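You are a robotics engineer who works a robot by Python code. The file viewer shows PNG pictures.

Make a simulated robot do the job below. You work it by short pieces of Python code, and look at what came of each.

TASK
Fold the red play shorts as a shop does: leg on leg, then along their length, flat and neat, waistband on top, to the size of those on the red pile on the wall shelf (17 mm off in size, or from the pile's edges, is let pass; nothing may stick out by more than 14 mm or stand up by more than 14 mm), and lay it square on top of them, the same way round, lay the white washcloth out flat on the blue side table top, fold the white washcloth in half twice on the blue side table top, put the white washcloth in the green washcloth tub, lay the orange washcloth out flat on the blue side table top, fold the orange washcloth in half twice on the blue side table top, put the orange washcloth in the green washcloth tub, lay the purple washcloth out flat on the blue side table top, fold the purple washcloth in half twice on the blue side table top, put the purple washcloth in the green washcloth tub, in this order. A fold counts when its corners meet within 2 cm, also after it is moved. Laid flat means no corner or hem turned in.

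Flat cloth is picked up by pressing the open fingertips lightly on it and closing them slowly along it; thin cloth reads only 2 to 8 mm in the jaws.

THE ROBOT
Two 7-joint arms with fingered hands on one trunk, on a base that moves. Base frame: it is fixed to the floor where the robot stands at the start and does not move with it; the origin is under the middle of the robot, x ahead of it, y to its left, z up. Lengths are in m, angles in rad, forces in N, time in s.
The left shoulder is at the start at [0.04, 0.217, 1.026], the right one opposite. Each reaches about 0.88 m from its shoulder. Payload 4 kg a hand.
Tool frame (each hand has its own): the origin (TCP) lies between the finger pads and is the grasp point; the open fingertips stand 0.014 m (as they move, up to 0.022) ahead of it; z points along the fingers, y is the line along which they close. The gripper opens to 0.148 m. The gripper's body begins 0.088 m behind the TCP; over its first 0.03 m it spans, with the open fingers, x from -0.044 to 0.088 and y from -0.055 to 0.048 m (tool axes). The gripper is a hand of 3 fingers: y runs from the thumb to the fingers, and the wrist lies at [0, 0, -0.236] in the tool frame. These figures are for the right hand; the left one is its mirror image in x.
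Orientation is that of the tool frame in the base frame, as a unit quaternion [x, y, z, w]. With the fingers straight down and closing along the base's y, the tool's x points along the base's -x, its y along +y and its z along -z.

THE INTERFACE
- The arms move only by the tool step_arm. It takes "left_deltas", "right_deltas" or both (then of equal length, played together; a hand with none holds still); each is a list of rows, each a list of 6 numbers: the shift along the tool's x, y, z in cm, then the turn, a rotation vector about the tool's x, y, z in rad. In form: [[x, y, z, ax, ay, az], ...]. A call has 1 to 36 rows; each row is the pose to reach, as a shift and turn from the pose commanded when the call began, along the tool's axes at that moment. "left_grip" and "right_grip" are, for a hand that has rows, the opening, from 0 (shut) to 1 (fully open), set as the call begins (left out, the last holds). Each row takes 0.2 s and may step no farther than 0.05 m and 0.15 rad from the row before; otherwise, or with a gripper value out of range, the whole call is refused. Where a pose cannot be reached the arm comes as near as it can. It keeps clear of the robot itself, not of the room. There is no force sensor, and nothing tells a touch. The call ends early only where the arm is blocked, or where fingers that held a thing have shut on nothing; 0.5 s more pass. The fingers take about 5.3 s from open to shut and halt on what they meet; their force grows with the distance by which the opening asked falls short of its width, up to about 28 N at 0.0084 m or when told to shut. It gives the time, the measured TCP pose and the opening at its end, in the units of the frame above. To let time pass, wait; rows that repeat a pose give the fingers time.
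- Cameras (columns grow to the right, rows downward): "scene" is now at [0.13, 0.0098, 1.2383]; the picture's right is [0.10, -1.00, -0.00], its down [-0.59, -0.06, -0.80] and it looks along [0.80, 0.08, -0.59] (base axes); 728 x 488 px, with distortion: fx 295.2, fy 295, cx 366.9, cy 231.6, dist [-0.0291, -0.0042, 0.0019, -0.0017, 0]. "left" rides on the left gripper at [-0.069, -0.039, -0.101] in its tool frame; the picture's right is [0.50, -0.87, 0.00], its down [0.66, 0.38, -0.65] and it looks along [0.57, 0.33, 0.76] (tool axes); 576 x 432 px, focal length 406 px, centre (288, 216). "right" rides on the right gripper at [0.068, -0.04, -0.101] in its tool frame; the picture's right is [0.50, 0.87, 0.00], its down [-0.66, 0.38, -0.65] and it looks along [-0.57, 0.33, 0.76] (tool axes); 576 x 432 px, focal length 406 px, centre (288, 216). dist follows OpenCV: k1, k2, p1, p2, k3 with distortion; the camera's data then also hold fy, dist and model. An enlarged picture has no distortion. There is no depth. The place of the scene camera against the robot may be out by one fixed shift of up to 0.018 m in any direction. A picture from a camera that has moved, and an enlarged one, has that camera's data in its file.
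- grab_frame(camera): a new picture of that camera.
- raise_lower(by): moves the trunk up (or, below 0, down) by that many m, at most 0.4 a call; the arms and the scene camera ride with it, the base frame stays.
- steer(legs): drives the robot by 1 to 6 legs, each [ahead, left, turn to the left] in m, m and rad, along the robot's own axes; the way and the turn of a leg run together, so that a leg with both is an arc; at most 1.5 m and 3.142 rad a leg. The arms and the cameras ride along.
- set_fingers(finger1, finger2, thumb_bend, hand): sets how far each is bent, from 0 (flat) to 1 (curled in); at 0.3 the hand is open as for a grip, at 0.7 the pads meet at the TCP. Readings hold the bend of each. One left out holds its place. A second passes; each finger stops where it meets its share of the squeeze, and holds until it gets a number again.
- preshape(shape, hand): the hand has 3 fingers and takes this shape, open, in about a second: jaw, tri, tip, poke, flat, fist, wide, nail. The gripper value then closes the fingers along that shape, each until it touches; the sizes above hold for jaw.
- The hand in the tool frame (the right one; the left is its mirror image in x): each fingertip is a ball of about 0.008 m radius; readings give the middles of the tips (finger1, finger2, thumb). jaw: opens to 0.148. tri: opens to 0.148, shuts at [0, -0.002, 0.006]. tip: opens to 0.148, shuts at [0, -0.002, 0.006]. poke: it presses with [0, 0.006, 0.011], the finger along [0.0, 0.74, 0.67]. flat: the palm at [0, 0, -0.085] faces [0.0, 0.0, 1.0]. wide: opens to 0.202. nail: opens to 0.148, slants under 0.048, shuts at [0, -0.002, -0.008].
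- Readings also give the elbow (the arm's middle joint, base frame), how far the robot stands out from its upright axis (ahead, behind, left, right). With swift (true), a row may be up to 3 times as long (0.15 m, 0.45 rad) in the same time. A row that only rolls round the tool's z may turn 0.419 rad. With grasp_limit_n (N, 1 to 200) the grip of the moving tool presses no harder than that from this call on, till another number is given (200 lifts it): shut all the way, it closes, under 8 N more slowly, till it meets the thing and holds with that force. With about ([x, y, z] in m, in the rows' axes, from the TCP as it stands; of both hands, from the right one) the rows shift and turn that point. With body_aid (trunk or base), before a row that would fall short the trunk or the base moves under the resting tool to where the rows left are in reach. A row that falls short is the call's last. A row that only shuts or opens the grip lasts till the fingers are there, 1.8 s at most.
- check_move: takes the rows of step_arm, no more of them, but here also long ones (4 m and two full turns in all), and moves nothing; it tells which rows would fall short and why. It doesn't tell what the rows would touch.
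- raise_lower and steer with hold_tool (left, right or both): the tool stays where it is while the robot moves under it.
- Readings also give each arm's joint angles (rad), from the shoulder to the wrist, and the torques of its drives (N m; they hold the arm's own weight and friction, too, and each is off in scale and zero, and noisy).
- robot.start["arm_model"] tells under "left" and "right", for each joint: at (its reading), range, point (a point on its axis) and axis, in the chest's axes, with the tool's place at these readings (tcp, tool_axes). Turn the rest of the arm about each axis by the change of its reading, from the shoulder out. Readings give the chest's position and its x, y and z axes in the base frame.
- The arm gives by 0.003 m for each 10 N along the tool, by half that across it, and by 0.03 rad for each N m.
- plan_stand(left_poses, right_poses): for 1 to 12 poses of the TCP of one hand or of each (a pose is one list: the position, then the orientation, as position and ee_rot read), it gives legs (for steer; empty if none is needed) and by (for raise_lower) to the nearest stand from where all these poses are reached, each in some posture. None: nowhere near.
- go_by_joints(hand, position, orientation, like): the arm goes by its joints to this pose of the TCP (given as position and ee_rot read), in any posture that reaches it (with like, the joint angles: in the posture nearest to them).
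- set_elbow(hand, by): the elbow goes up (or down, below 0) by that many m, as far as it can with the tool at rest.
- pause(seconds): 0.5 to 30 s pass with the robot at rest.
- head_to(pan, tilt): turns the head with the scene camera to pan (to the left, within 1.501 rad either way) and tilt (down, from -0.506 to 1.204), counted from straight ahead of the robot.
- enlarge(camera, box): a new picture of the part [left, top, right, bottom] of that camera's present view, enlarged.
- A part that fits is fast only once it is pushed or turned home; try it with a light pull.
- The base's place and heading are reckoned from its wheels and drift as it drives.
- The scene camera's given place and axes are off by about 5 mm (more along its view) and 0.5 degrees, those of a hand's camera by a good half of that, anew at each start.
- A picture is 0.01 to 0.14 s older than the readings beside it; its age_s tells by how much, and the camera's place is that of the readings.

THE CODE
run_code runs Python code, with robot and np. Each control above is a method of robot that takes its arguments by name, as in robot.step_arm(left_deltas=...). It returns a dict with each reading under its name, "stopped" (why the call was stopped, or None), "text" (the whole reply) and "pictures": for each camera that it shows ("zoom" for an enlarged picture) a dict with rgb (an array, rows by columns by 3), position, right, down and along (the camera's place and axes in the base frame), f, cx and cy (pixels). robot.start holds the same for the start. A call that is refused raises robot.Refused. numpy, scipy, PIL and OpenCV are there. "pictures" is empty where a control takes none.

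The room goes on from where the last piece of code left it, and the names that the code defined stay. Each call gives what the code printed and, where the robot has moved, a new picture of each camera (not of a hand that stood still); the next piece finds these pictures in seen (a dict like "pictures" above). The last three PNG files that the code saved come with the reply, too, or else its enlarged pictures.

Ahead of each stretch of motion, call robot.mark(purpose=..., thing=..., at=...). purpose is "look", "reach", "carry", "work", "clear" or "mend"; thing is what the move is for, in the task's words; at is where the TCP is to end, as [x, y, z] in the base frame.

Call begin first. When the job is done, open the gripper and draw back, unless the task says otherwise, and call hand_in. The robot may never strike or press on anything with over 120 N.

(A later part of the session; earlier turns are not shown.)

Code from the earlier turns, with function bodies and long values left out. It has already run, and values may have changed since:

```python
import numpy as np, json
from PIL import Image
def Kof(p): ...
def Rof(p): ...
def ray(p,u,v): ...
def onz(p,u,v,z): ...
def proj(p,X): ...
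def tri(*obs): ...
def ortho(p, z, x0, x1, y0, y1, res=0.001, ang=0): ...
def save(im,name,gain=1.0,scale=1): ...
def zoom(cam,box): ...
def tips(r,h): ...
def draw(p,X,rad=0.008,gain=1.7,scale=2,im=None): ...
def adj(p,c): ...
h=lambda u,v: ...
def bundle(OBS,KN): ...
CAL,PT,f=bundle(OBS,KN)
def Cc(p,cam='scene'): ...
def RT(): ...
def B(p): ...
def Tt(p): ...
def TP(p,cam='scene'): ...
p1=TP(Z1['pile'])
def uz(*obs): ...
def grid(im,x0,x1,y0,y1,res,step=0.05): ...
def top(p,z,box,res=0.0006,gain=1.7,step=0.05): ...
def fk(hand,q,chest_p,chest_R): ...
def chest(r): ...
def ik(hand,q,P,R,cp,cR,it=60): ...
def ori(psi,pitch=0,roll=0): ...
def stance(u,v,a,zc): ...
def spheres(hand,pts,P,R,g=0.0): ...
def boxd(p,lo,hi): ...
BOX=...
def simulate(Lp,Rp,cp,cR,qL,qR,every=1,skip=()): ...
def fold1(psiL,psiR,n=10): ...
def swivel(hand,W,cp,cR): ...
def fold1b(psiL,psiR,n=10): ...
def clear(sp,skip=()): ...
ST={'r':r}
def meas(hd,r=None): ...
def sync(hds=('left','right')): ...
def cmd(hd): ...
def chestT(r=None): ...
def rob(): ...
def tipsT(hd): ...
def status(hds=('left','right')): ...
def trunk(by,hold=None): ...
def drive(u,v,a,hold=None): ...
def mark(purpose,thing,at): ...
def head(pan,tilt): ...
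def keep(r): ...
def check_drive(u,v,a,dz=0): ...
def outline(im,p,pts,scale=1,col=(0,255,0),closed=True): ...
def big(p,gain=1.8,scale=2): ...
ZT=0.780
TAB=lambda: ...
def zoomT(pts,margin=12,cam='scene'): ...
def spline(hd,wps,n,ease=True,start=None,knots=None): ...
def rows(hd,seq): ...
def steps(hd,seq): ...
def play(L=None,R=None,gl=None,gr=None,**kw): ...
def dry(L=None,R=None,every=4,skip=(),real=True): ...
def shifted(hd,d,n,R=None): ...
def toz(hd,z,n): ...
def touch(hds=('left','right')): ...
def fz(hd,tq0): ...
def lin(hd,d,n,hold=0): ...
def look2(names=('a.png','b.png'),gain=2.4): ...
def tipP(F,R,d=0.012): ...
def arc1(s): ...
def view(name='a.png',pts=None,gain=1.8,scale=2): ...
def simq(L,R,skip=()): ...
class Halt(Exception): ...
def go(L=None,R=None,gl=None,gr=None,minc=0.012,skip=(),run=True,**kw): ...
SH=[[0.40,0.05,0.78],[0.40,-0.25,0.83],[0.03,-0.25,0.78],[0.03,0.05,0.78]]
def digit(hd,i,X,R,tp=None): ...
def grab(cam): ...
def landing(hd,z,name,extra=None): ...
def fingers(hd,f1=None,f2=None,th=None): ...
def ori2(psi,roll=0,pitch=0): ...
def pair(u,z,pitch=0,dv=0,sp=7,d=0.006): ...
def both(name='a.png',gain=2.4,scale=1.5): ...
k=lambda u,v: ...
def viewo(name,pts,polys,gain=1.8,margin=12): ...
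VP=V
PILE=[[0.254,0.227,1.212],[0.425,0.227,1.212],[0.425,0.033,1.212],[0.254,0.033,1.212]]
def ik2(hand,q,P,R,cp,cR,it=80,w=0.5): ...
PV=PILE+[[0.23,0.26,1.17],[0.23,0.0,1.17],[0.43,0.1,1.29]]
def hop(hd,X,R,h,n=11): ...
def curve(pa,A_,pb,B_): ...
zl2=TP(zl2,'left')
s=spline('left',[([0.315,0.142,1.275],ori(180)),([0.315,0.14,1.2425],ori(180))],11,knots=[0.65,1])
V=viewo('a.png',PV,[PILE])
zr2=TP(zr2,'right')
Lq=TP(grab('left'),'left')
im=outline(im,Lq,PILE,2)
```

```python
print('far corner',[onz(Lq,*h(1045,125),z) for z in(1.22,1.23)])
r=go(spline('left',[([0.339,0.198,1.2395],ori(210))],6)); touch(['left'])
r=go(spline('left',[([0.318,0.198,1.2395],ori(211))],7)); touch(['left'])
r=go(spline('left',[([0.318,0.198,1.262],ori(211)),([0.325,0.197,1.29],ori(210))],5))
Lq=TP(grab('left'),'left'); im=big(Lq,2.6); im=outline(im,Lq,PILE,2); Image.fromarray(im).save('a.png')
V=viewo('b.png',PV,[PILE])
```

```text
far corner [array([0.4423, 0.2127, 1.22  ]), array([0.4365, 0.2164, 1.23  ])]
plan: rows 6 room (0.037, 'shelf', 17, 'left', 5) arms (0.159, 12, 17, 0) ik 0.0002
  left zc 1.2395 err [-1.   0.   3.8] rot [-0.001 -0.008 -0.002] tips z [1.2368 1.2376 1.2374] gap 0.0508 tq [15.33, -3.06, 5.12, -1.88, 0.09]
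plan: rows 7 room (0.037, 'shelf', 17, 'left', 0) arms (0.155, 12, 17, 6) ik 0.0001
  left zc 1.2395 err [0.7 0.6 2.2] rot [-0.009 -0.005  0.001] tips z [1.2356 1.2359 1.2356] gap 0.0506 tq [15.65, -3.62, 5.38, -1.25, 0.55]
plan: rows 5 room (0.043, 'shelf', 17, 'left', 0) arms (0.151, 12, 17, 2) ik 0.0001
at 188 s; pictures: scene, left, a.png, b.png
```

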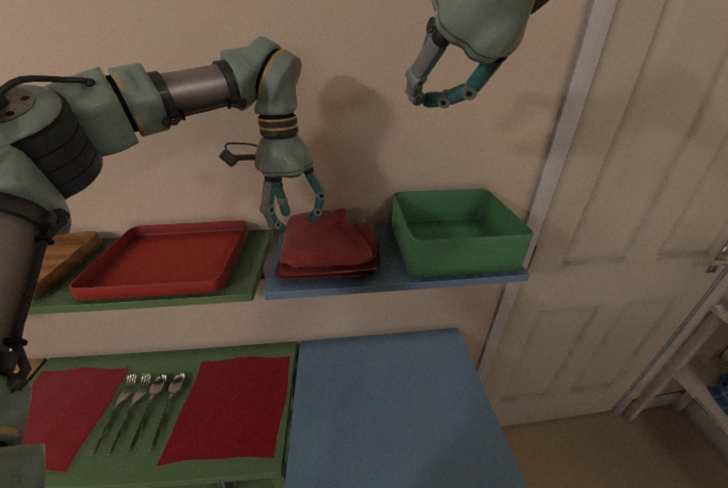

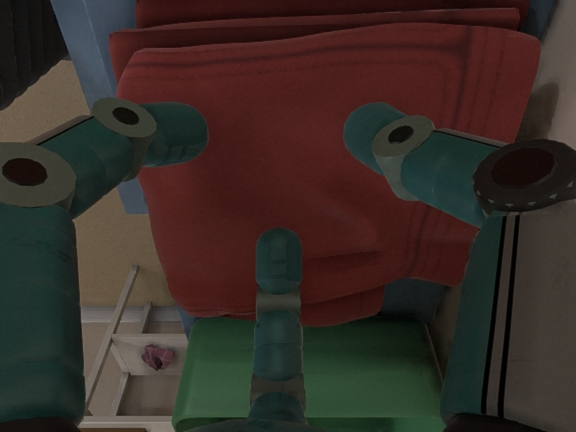

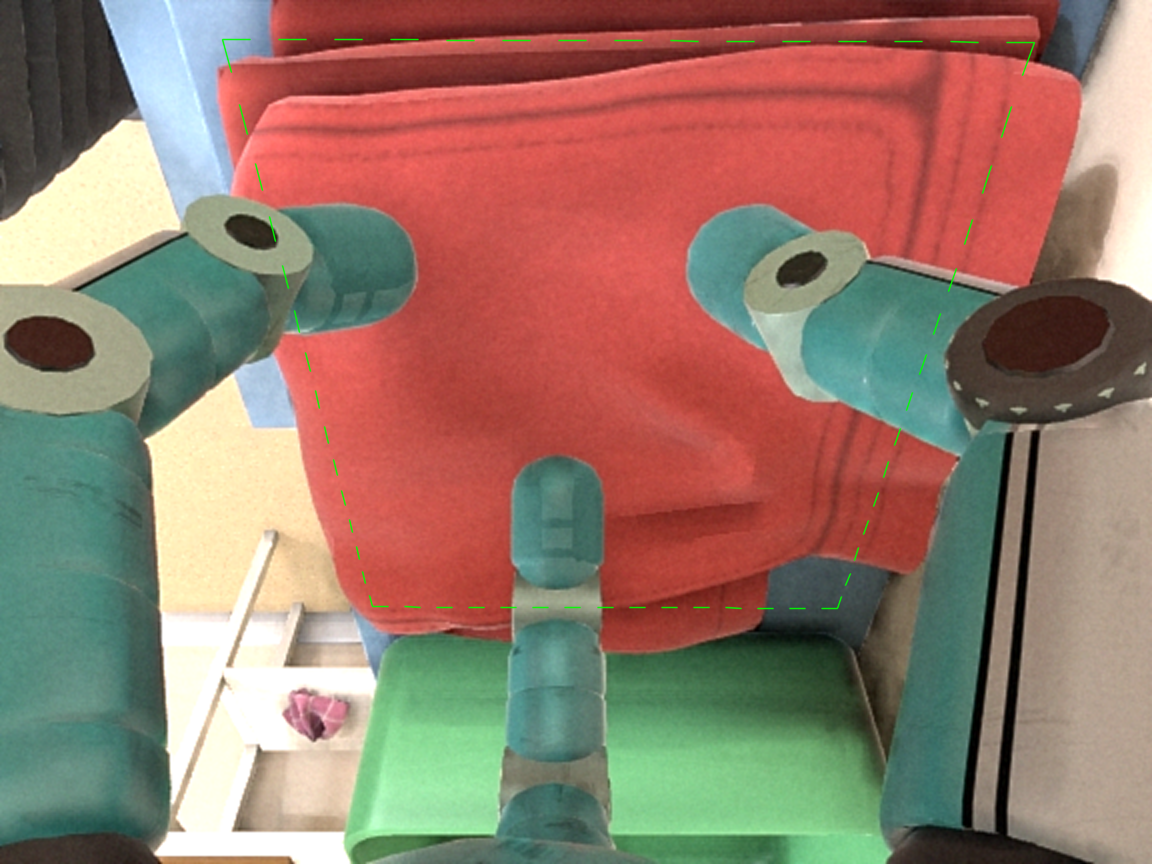

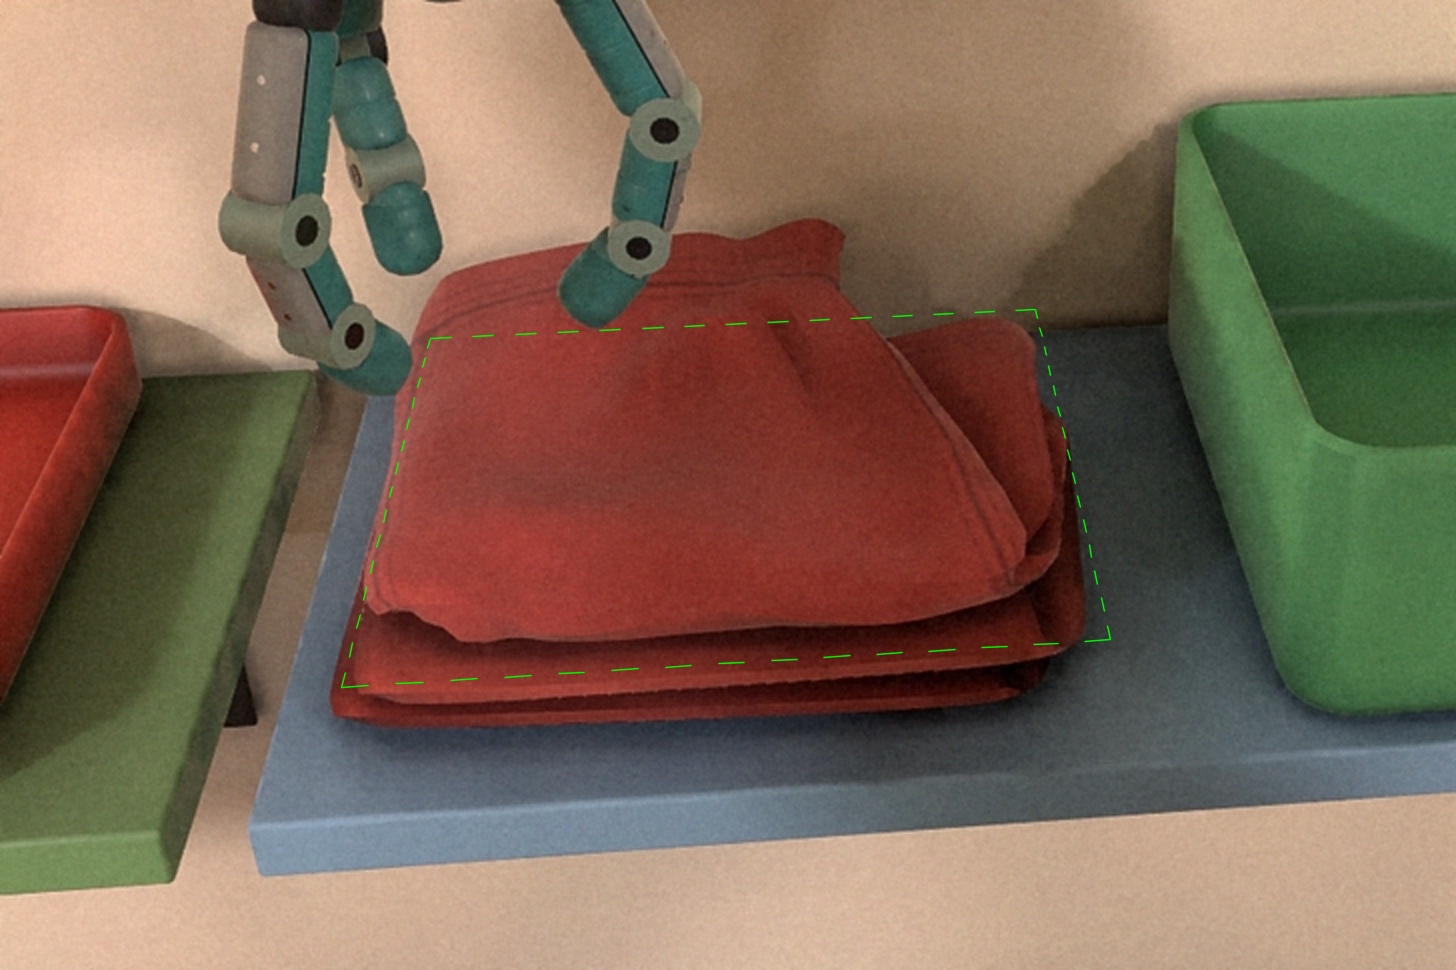

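```python
zr2=zoom('right',[240,0,480,180]); Image.fromarray(big(zr2,2.6,2)).save('c.png'); zr2=TP(zr2,'right')
print('far left',tri((Lq,*h(1076,80)),(V,*h(447,274))),'junction',tri((Lq,*h(930,100)),(V,*h(432,332))))
print('waist right',tri((Lq,*h(918,570)),(V,*h(843,235))),'crotch',tri((Lq,*h(272,100)),(V,*h(378,612))))
```

```text
far left (array([0.4284, 0.2219, 1.2306]), [0.0034, 0.0034]) junction (array([0.3994, 0.2206, 1.229 ]), [0.0, 0.0])
waist right (array([0.4272, 0.0937, 1.2426]), [0.0015, 0.0015]) crotch (array([0.2664, 0.2183, 1.2249]), [0.0006, 0.0006])
at 188 s; pictures: c.png
```

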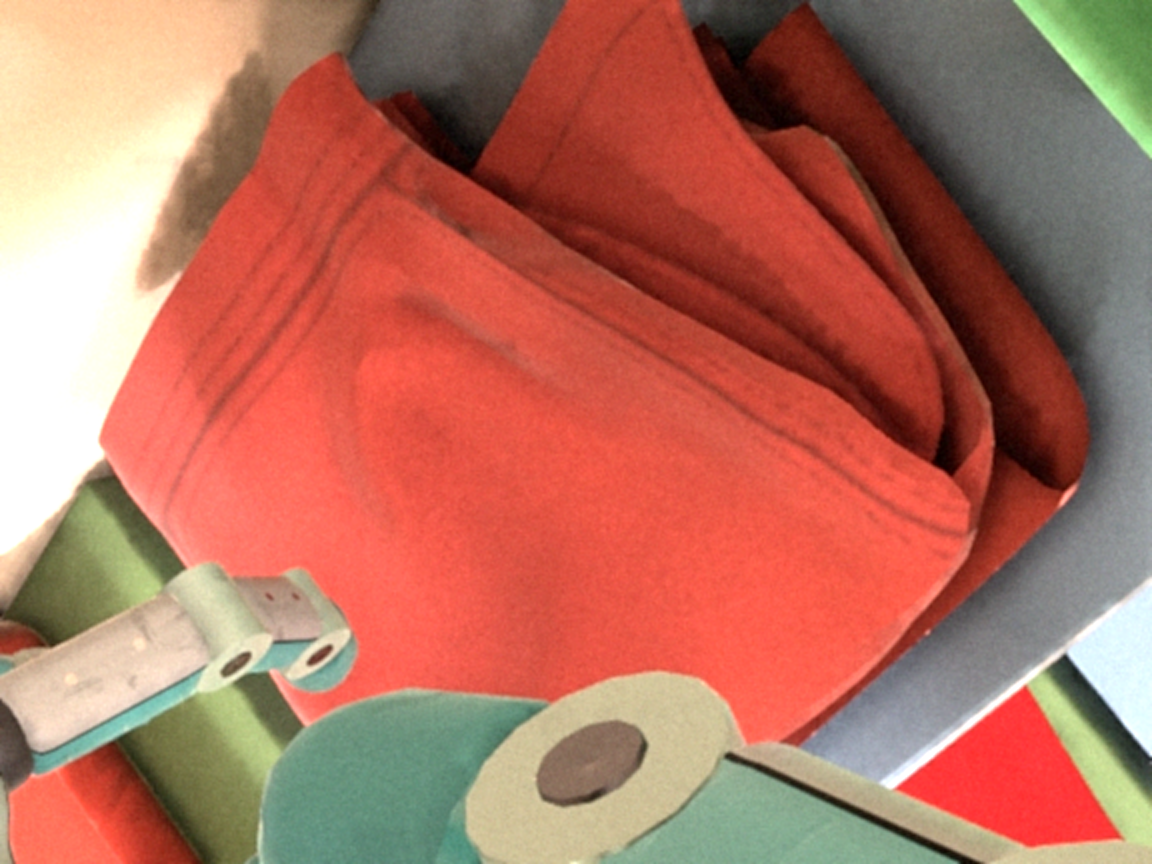

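```python
import time
print(BOX); print(PILE, SH, PV, ZT, CAL)
status()
z=viewo('a.png',[[0.22,0.26,1.19],[0.45,0.26,1.28],[0.45,0.0,1.28],[0.22,0.0,1.19]],[PILE])
both('b.png')
save(big(grab('scene')),'c.png')
```

```text
{'shelf': ([0.232, -0.25, 1.168], [0.46, 1.2, 1.192]), 'wall': ([0.452, -2, 0], [1, 2, 3]), 'tub': ([0.24, -0.25, 1.19], [0.45, -0.002, 1.285]), 'top': ([0, -0.253, 0.752], [0.45, 1.0, 0.78]), 'brL': ([0.42, 0.18, 1.04], [0.46, 0.21, 1.17]), 'brR': ([0.42, -0.21, 1.04], [0.46, -0.18, 1.17]), 'legL': ([0.015, 0.19, 0], [0.065, 0.24, 0.76]), 'legR': ([0.015, -0.24, 0], [0.065, -0.19, 0.76]), 'low': ([0.02, -0.235, 0.39], [0.44, 0.235, 0.412])}
[[0.254, 0.227, 1.212], [0.425, 0.227, 1.212], [0.425, 0.033, 1.212], [0.254, 0.033, 1.212]] [[0.4, 0.05, 0.78], [0.4, -0.25, 0.83], [0.03, -0.25, 0.78], [0.03, 0.05, 0.78]] [[0.254, 0.227, 1.212], [0.425, 0.227, 1.212], [0.425, 0.033, 1.212], [0.254, 0.033, 1.212], [0.23, 0.26, 1.17], [0.23, 0.0, 1.17], [0.43, 0.1, 1.29]] 0.78 {'scene': array([ 0.0103, -0.004 , -0.0108, -0.0049,  0.0044,  0.0043]), 'right': array([-0.0028,  0.0002, -0.0012, -0.0029, -0.0023,  0.0015]), 'left': array([ 0.0039,  0.002 , -0.0019,  0.0009,  0.0002, -0.0013])}
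left tcp [0.3242 0.1968 1.291 ] err mm [-0.8 -0.2  1. ] rot 0.003 gap 0.0506 bend [0.56, 0.56, 0.56] 
   q [2.14, 0.602, -1.943, 1.274, -1.824, 2.066, 0.771] elb [0.137 0.406 1.487] (0.078, 'wall', 15)
right tcp [ 0.2256 -0.005   1.5096] err mm [-0.6  0.1  1.4] rot 0.003 gap 0.0211 bend [0.7, 0.7, 0.57] 
   q [2.199, 0.288, -1.312, 1.415, -1.932, 1.682, 0.342] elb [-0.08  -0.252  1.543] (0.211, 'wall', 17)
arms 0.152 t 187.8 chest z 1.3246 robot [-0.2919  0.1276 -0.335 ] stopped None
at 188 s; pictures: a.png, b.png, c.png
```

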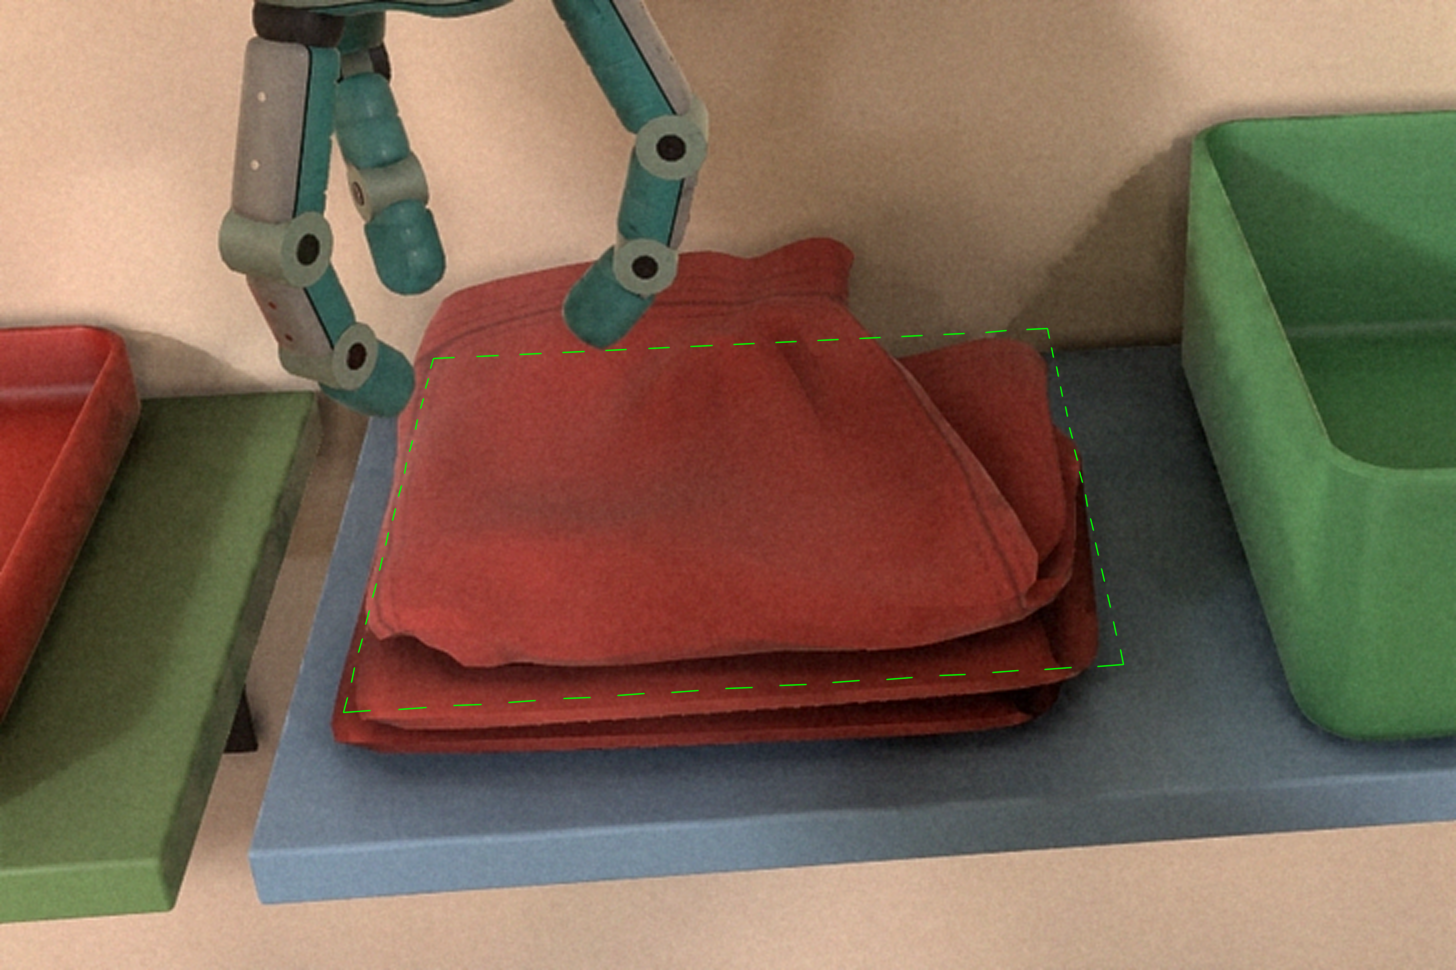

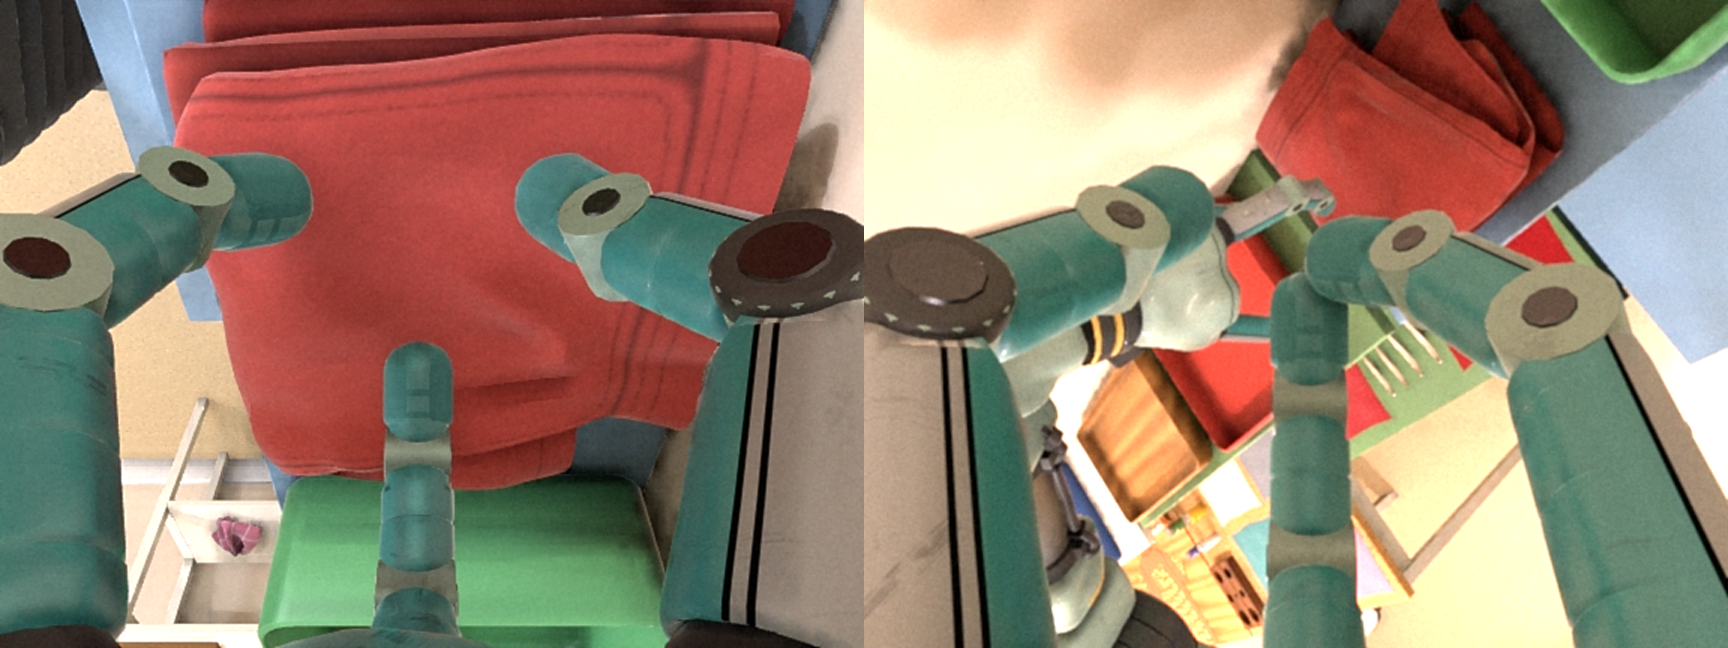

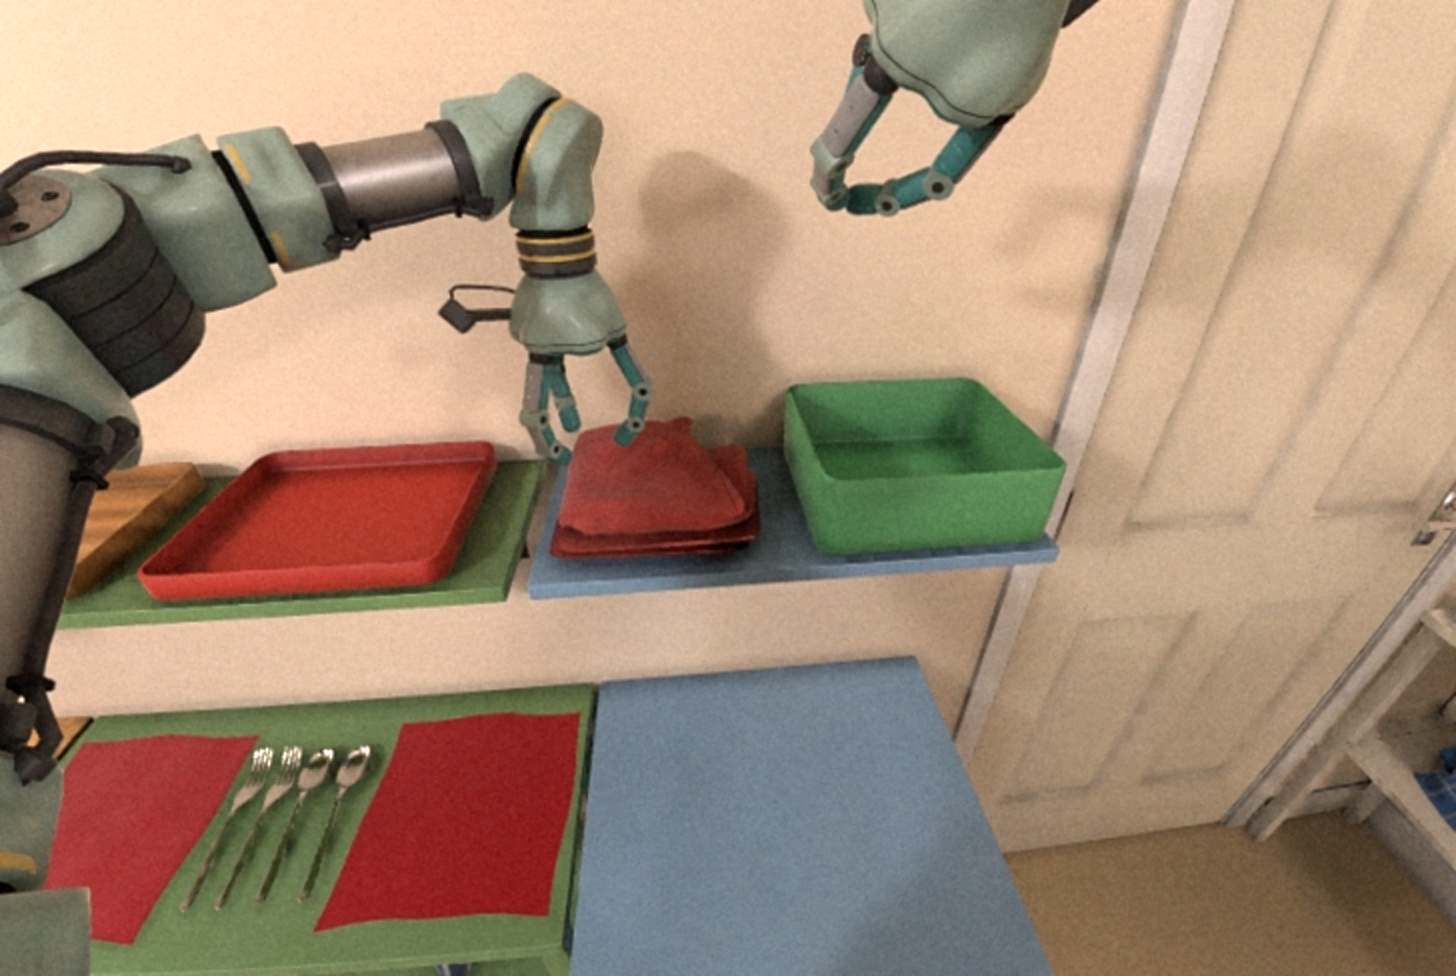

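```python
mark('work','red play shorts',[0.3085,0.089,1.238])
P,R=cmd('left')
L=spline('left',[([0.311,0.105,1.283],ori(172)),([0.3085,0.089,1.262],ori(164)),([0.3085,0.089,1.238],ori(164))],11,knots=[0.45,0.68,1])
L+= [L[-1]]*2
tq0=np.array(ST['r']['left_joint torques'])
go(L=L); touch(['left']); status(['left'])
z=viewo('a.png',[[0.22,0.26,1.19],[0.45,0.26,1.28],[0.45,0.0,1.28],[0.22,0.0,1.19]],[PILE])
both('b.png')
```

```text
Traceback (most recent call last):
  File "code81", line 7, in <module>
    go(L=L); touch(['left']); status(['left'])
    ~~^^^^^
  File "code35", line 19, in go
    if st[0]>0.0499 or st[1]>0.1499: raise Halt('step too long %s %s'%(hd,st))
                                     ^^^^^^^^^^^^^^^^^^^^^^^^^^^^^^^^^^^^^^^^^
Halt: step too long left (np.float64(0.0262), 0.164)
at 188 s; pictures: none, as the robot has not moved
```

```python
L=spline('left',[([0.311,0.105,1.283],ori(172)),([0.3085,0.089,1.262],ori(164)),([0.3085,0.089,1.238],ori(164))],12,knots=[0.5,0.72,1])
L+= [L[-1]]*2
go(L=L); touch(['left']); status(['left'])
z=viewo('a.png',[[0.22,0.26,1.19],[0.45,0.26,1.28],[0.45,0.0,1.28],[0.22,0.0,1.19]],[PILE])
both('b.png')
```

```text
plan: rows 14 room (0.036, 'shelf', 17, 'left', 11) arms (0.056, 12, 17, 7) ik 0.0002
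  left zc 1.2380 err [-1.7 -0.7  4.4] rot [-0.006  0.003 -0.003] tips z [1.2364 1.2356 1.2363] gap 0.0508 tq [16.5, -2.14, 4.22, -2.13, 0.07]
left tcp [0.3068 0.0883 1.2424] err mm [-1.7 -0.7  4.4] rot 0.007 gap 0.0508 bend [0.56, 0.57, 0.56] 
   q [2.014, 0.407, -1.887, 1.248, -1.765, 1.918, 0.213] elb [0.156 0.329 1.466] (0.04, 'shelf', 17)
t 190.6 chest z 1.3247 robot [-0.2919  0.1276 -0.335 ] stopped None
at 191 s; pictures: scene, left, a.png, b.png
```

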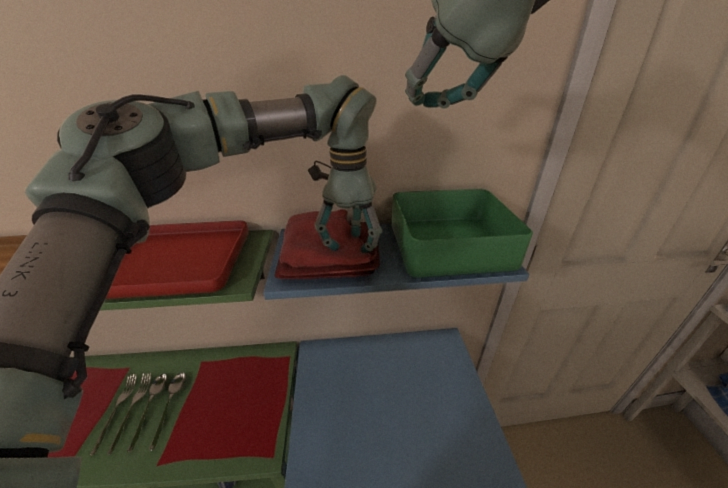

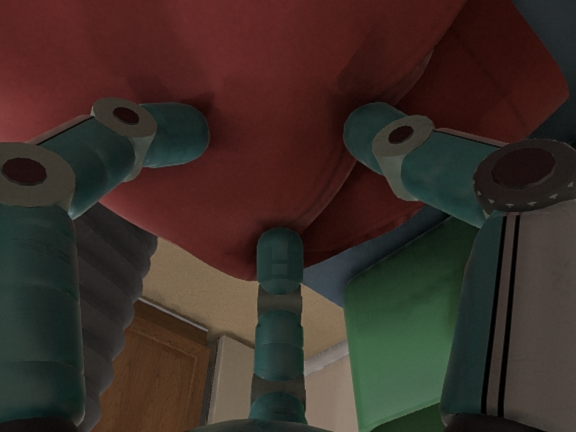

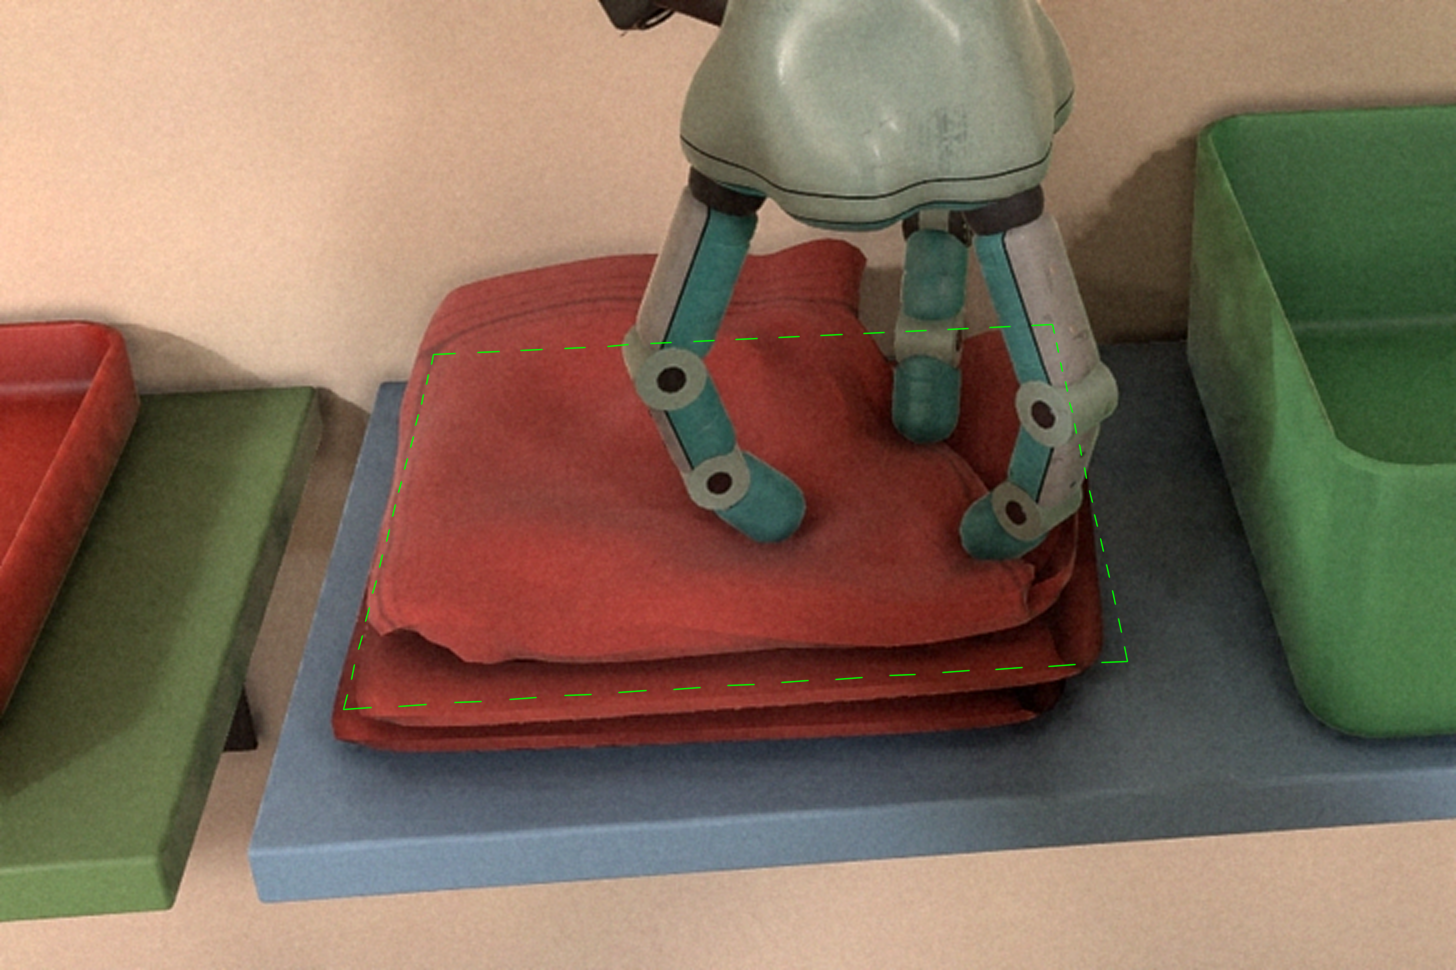

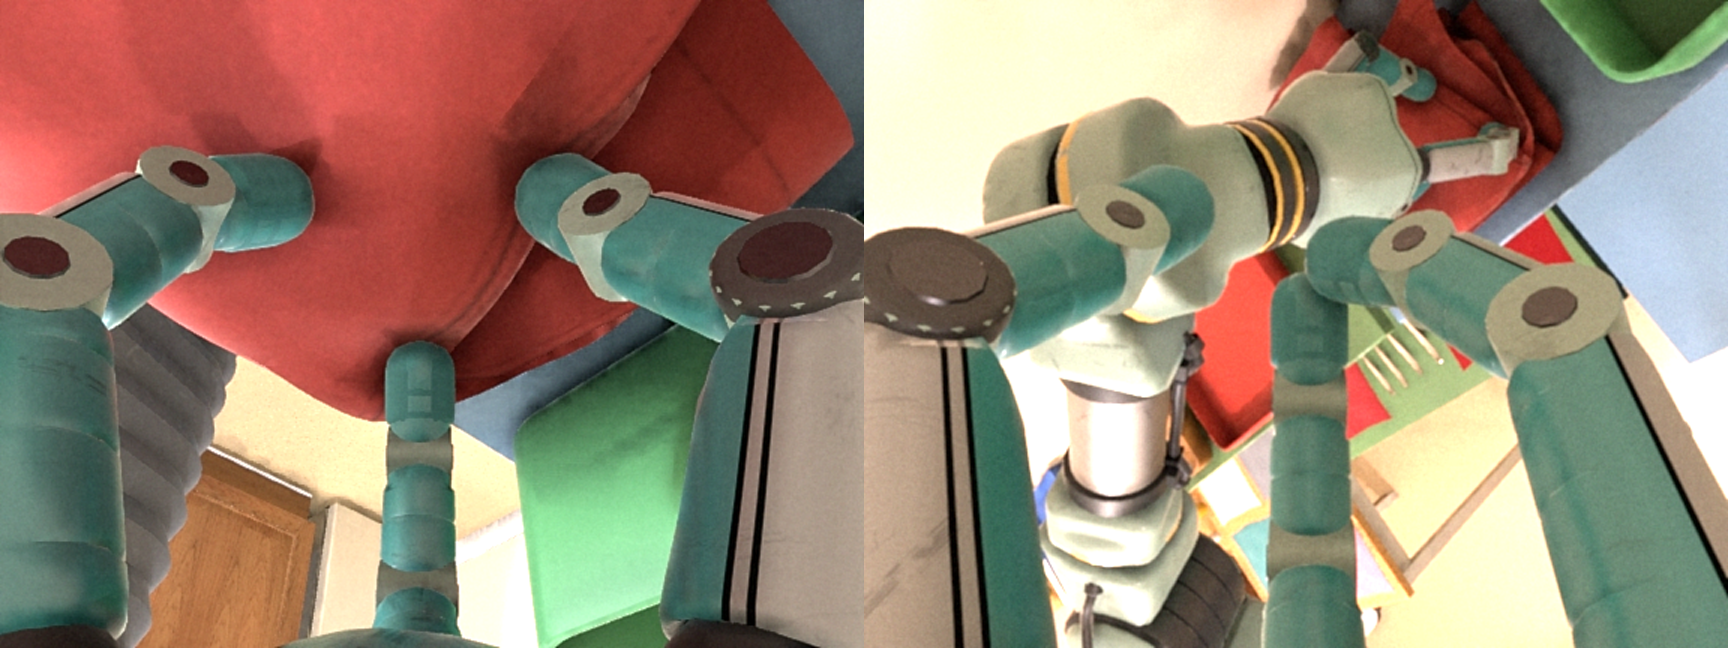

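```python
status(['left'])
mark('work','red play shorts',[0.337,0.066,1.2345])
R1=ori(164,0,5)
L=hop('left',[0.337,0.066,1.2345],R1,0.028,11); L+=[L[-1]]*2
go(L=L); touch(['left']); status(['left'])
z=viewo('a.png',[[0.22,0.26,1.19],[0.45,0.26,1.28],[0.45,0.0,1.28],[0.22,0.0,1.19]],[PILE])
both('b.png')
```

```text
left tcp [0.3068 0.0883 1.2424] err mm [-1.7 -0.7  4.4] rot 0.007 gap 0.0508 bend [0.56, 0.57, 0.56] 
   q [2.014, 0.407, -1.887, 1.248, -1.765, 1.918, 0.213] elb [0.156 0.329 1.466] (0.04, 'shelf', 17)
t 190.6 chest z 1.3247 robot [-0.2919  0.1276 -0.335 ] stopped None
plan: rows 13 room (0.025, 'tub', 16, 'left', 10) arms (0.054, 12, 17, 4) ik 0.0001
  left zc 1.2345 err [-1.7 -1.5  4.7] rot [-0.004 -0.001 -0.002] tips z [1.2357 1.2319 1.2324] gap 0.0497 tq [16.99, -1.07, 3.23, -2.44, 0.01]
left tcp [0.3353 0.0645 1.2392] err mm [-1.7 -1.5  4.7] rot 0.005 gap 0.0497 bend [0.56, 0.57, 0.57] 
   q [1.99, 0.222, -1.984, 0.941, -1.777, 2.011, 0.021] elb [0.152 0.261 1.462] (0.025, 'tub', 16)
t 193.8 chest z 1.3247 robot [-0.2919  0.1276 -0.335 ] stopped None
at 194 s; pictures: scene, left, a.png, b.png
```

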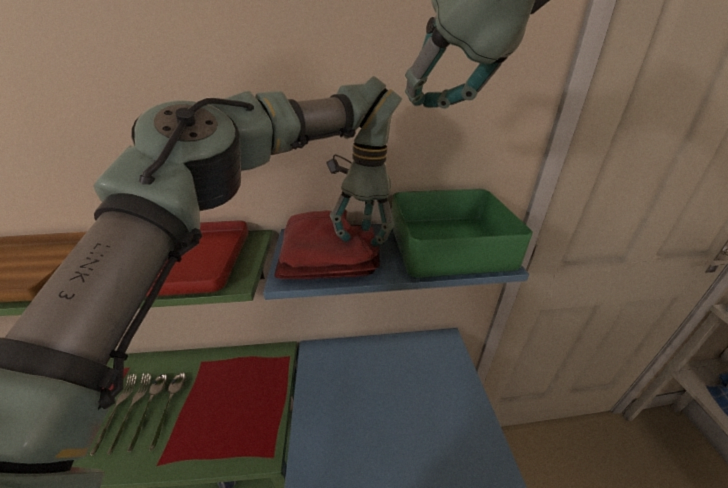

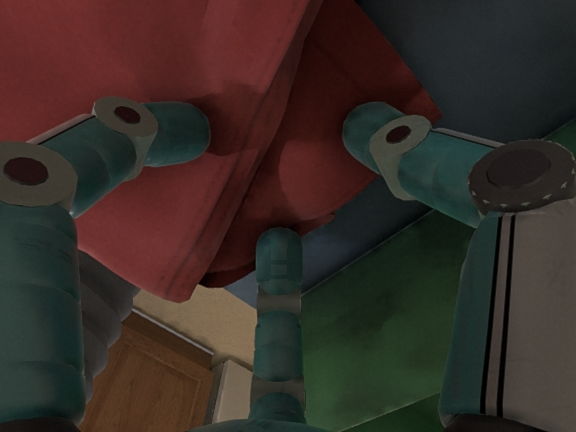

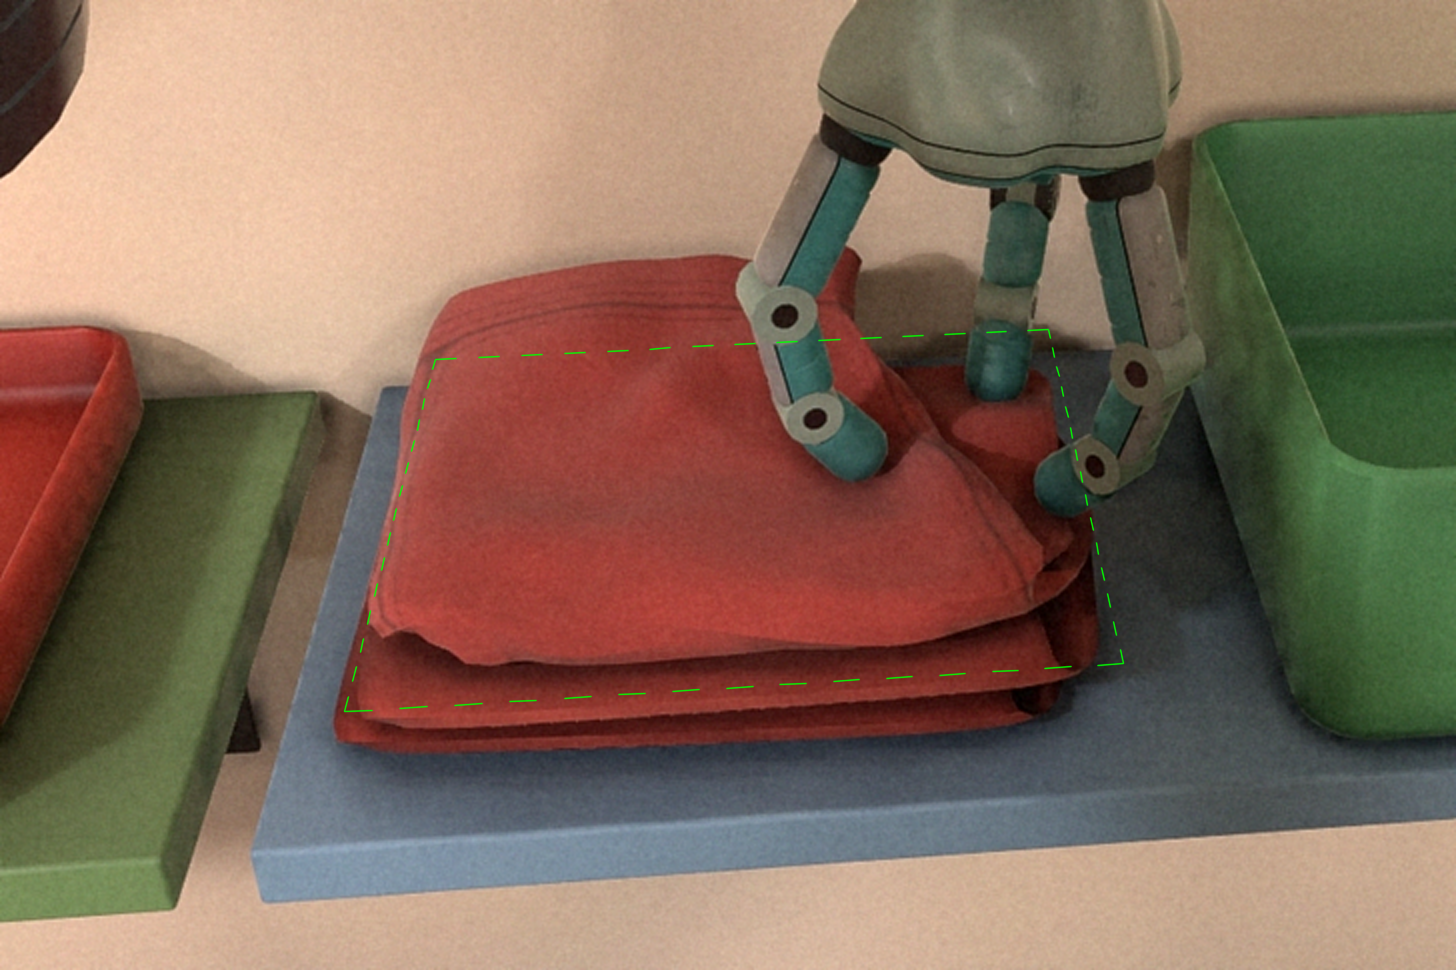

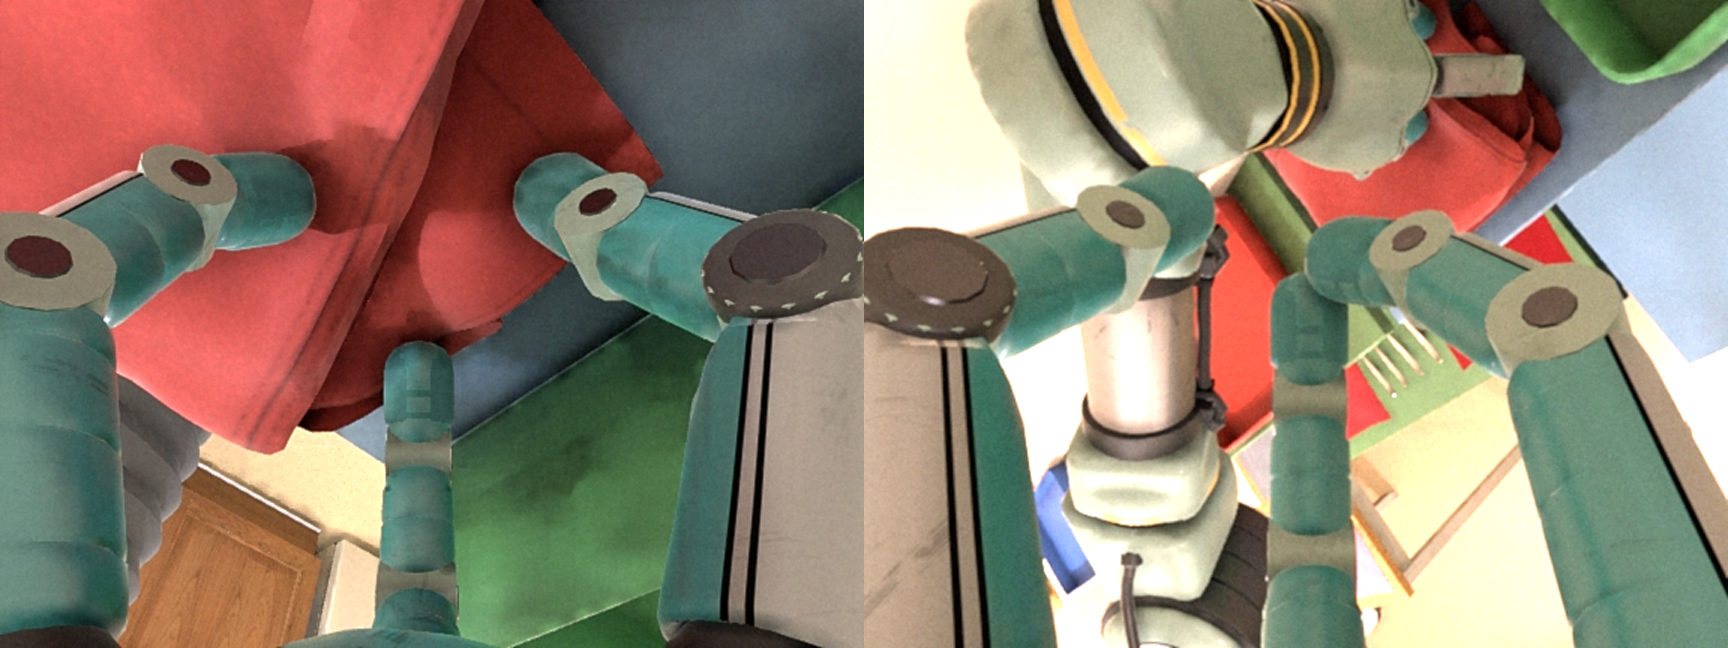

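```python
mark('work','red play shorts',[0.376,0.112,1.236])
R1=ori(166,2,0)
L=hop('left',[0.376,0.112,1.236],R1,0.032,11); L+=[L[-1]]*2
go(L=L); touch(['left']); status(['left'])
z=viewo('a.png',[[0.22,0.26,1.19],[0.45,0.26,1.28],[0.45,0.0,1.28],[0.22,0.0,1.19]],[PILE])
both('b.png')
```

```text
plan: rows 13 room (-0.002, 'wall', 18, 'left', 9) arms (0.06, 12, 17, 1) ik 0.0002
Traceback (most recent call last):
  File "code84", line 5, in <module>
    go(L=L); touch(['left']); status(['left'])
    ~~^^^^^
  File "code35", line 25, in go
    if wc[0]<minc: raise Halt('too near the room')
                   ^^^^^^^^^^^^^^^^^^^^^^^^^^^^^^^
Halt: too near the room
at 194 s; pictures: scene
```

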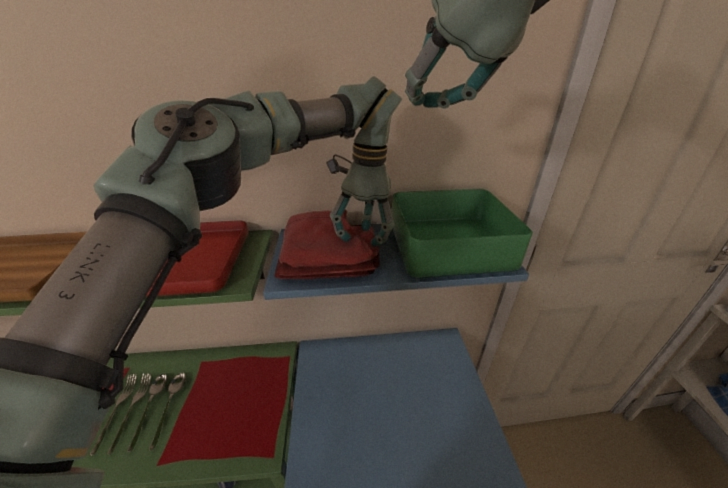

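```python
mark('work','red play shorts',[0.376,0.100,1.236])
R1=ori(192,0,3)
L=hop('left',[0.376,0.100,1.236],R1,0.032,11); L+=[L[-1]]*2
go(L=L); touch(['left']); status(['left'])
z=viewo('a.png',[[0.22,0.26,1.19],[0.45,0.26,1.28],[0.45,0.0,1.28],[0.22,0.0,1.19]],[PILE])
both('b.png')
```

```text
plan: rows 13 room (0.021, 'wall', 12, 'left', 8) arms (0.06, 12, 17, 1) ik 0.0002
  left zc 1.2360 err [-1.2 -1.1  4.2] rot [ 0.003  0.    -0.003] tips z [1.2362 1.232  1.236 ] gap 0.051 tq [17.8, -1.19, 2.9, -2.37, -0.02]
left tcp [0.3748 0.0989 1.2402] err mm [-1.2 -1.1  4.2] rot 0.004 gap 0.051 bend [0.57, 0.57, 0.56] 
   q [1.962, 0.243, -2.007, 0.775, -1.791, 2.033, 0.321] elb [0.158 0.268 1.451] (0.027, 'wall', 12)
t 197.3 chest z 1.3247 robot [-0.2918  0.1276 -0.335 ] stopped None
at 197 s; pictures: scene, left, a.png, b.png
```

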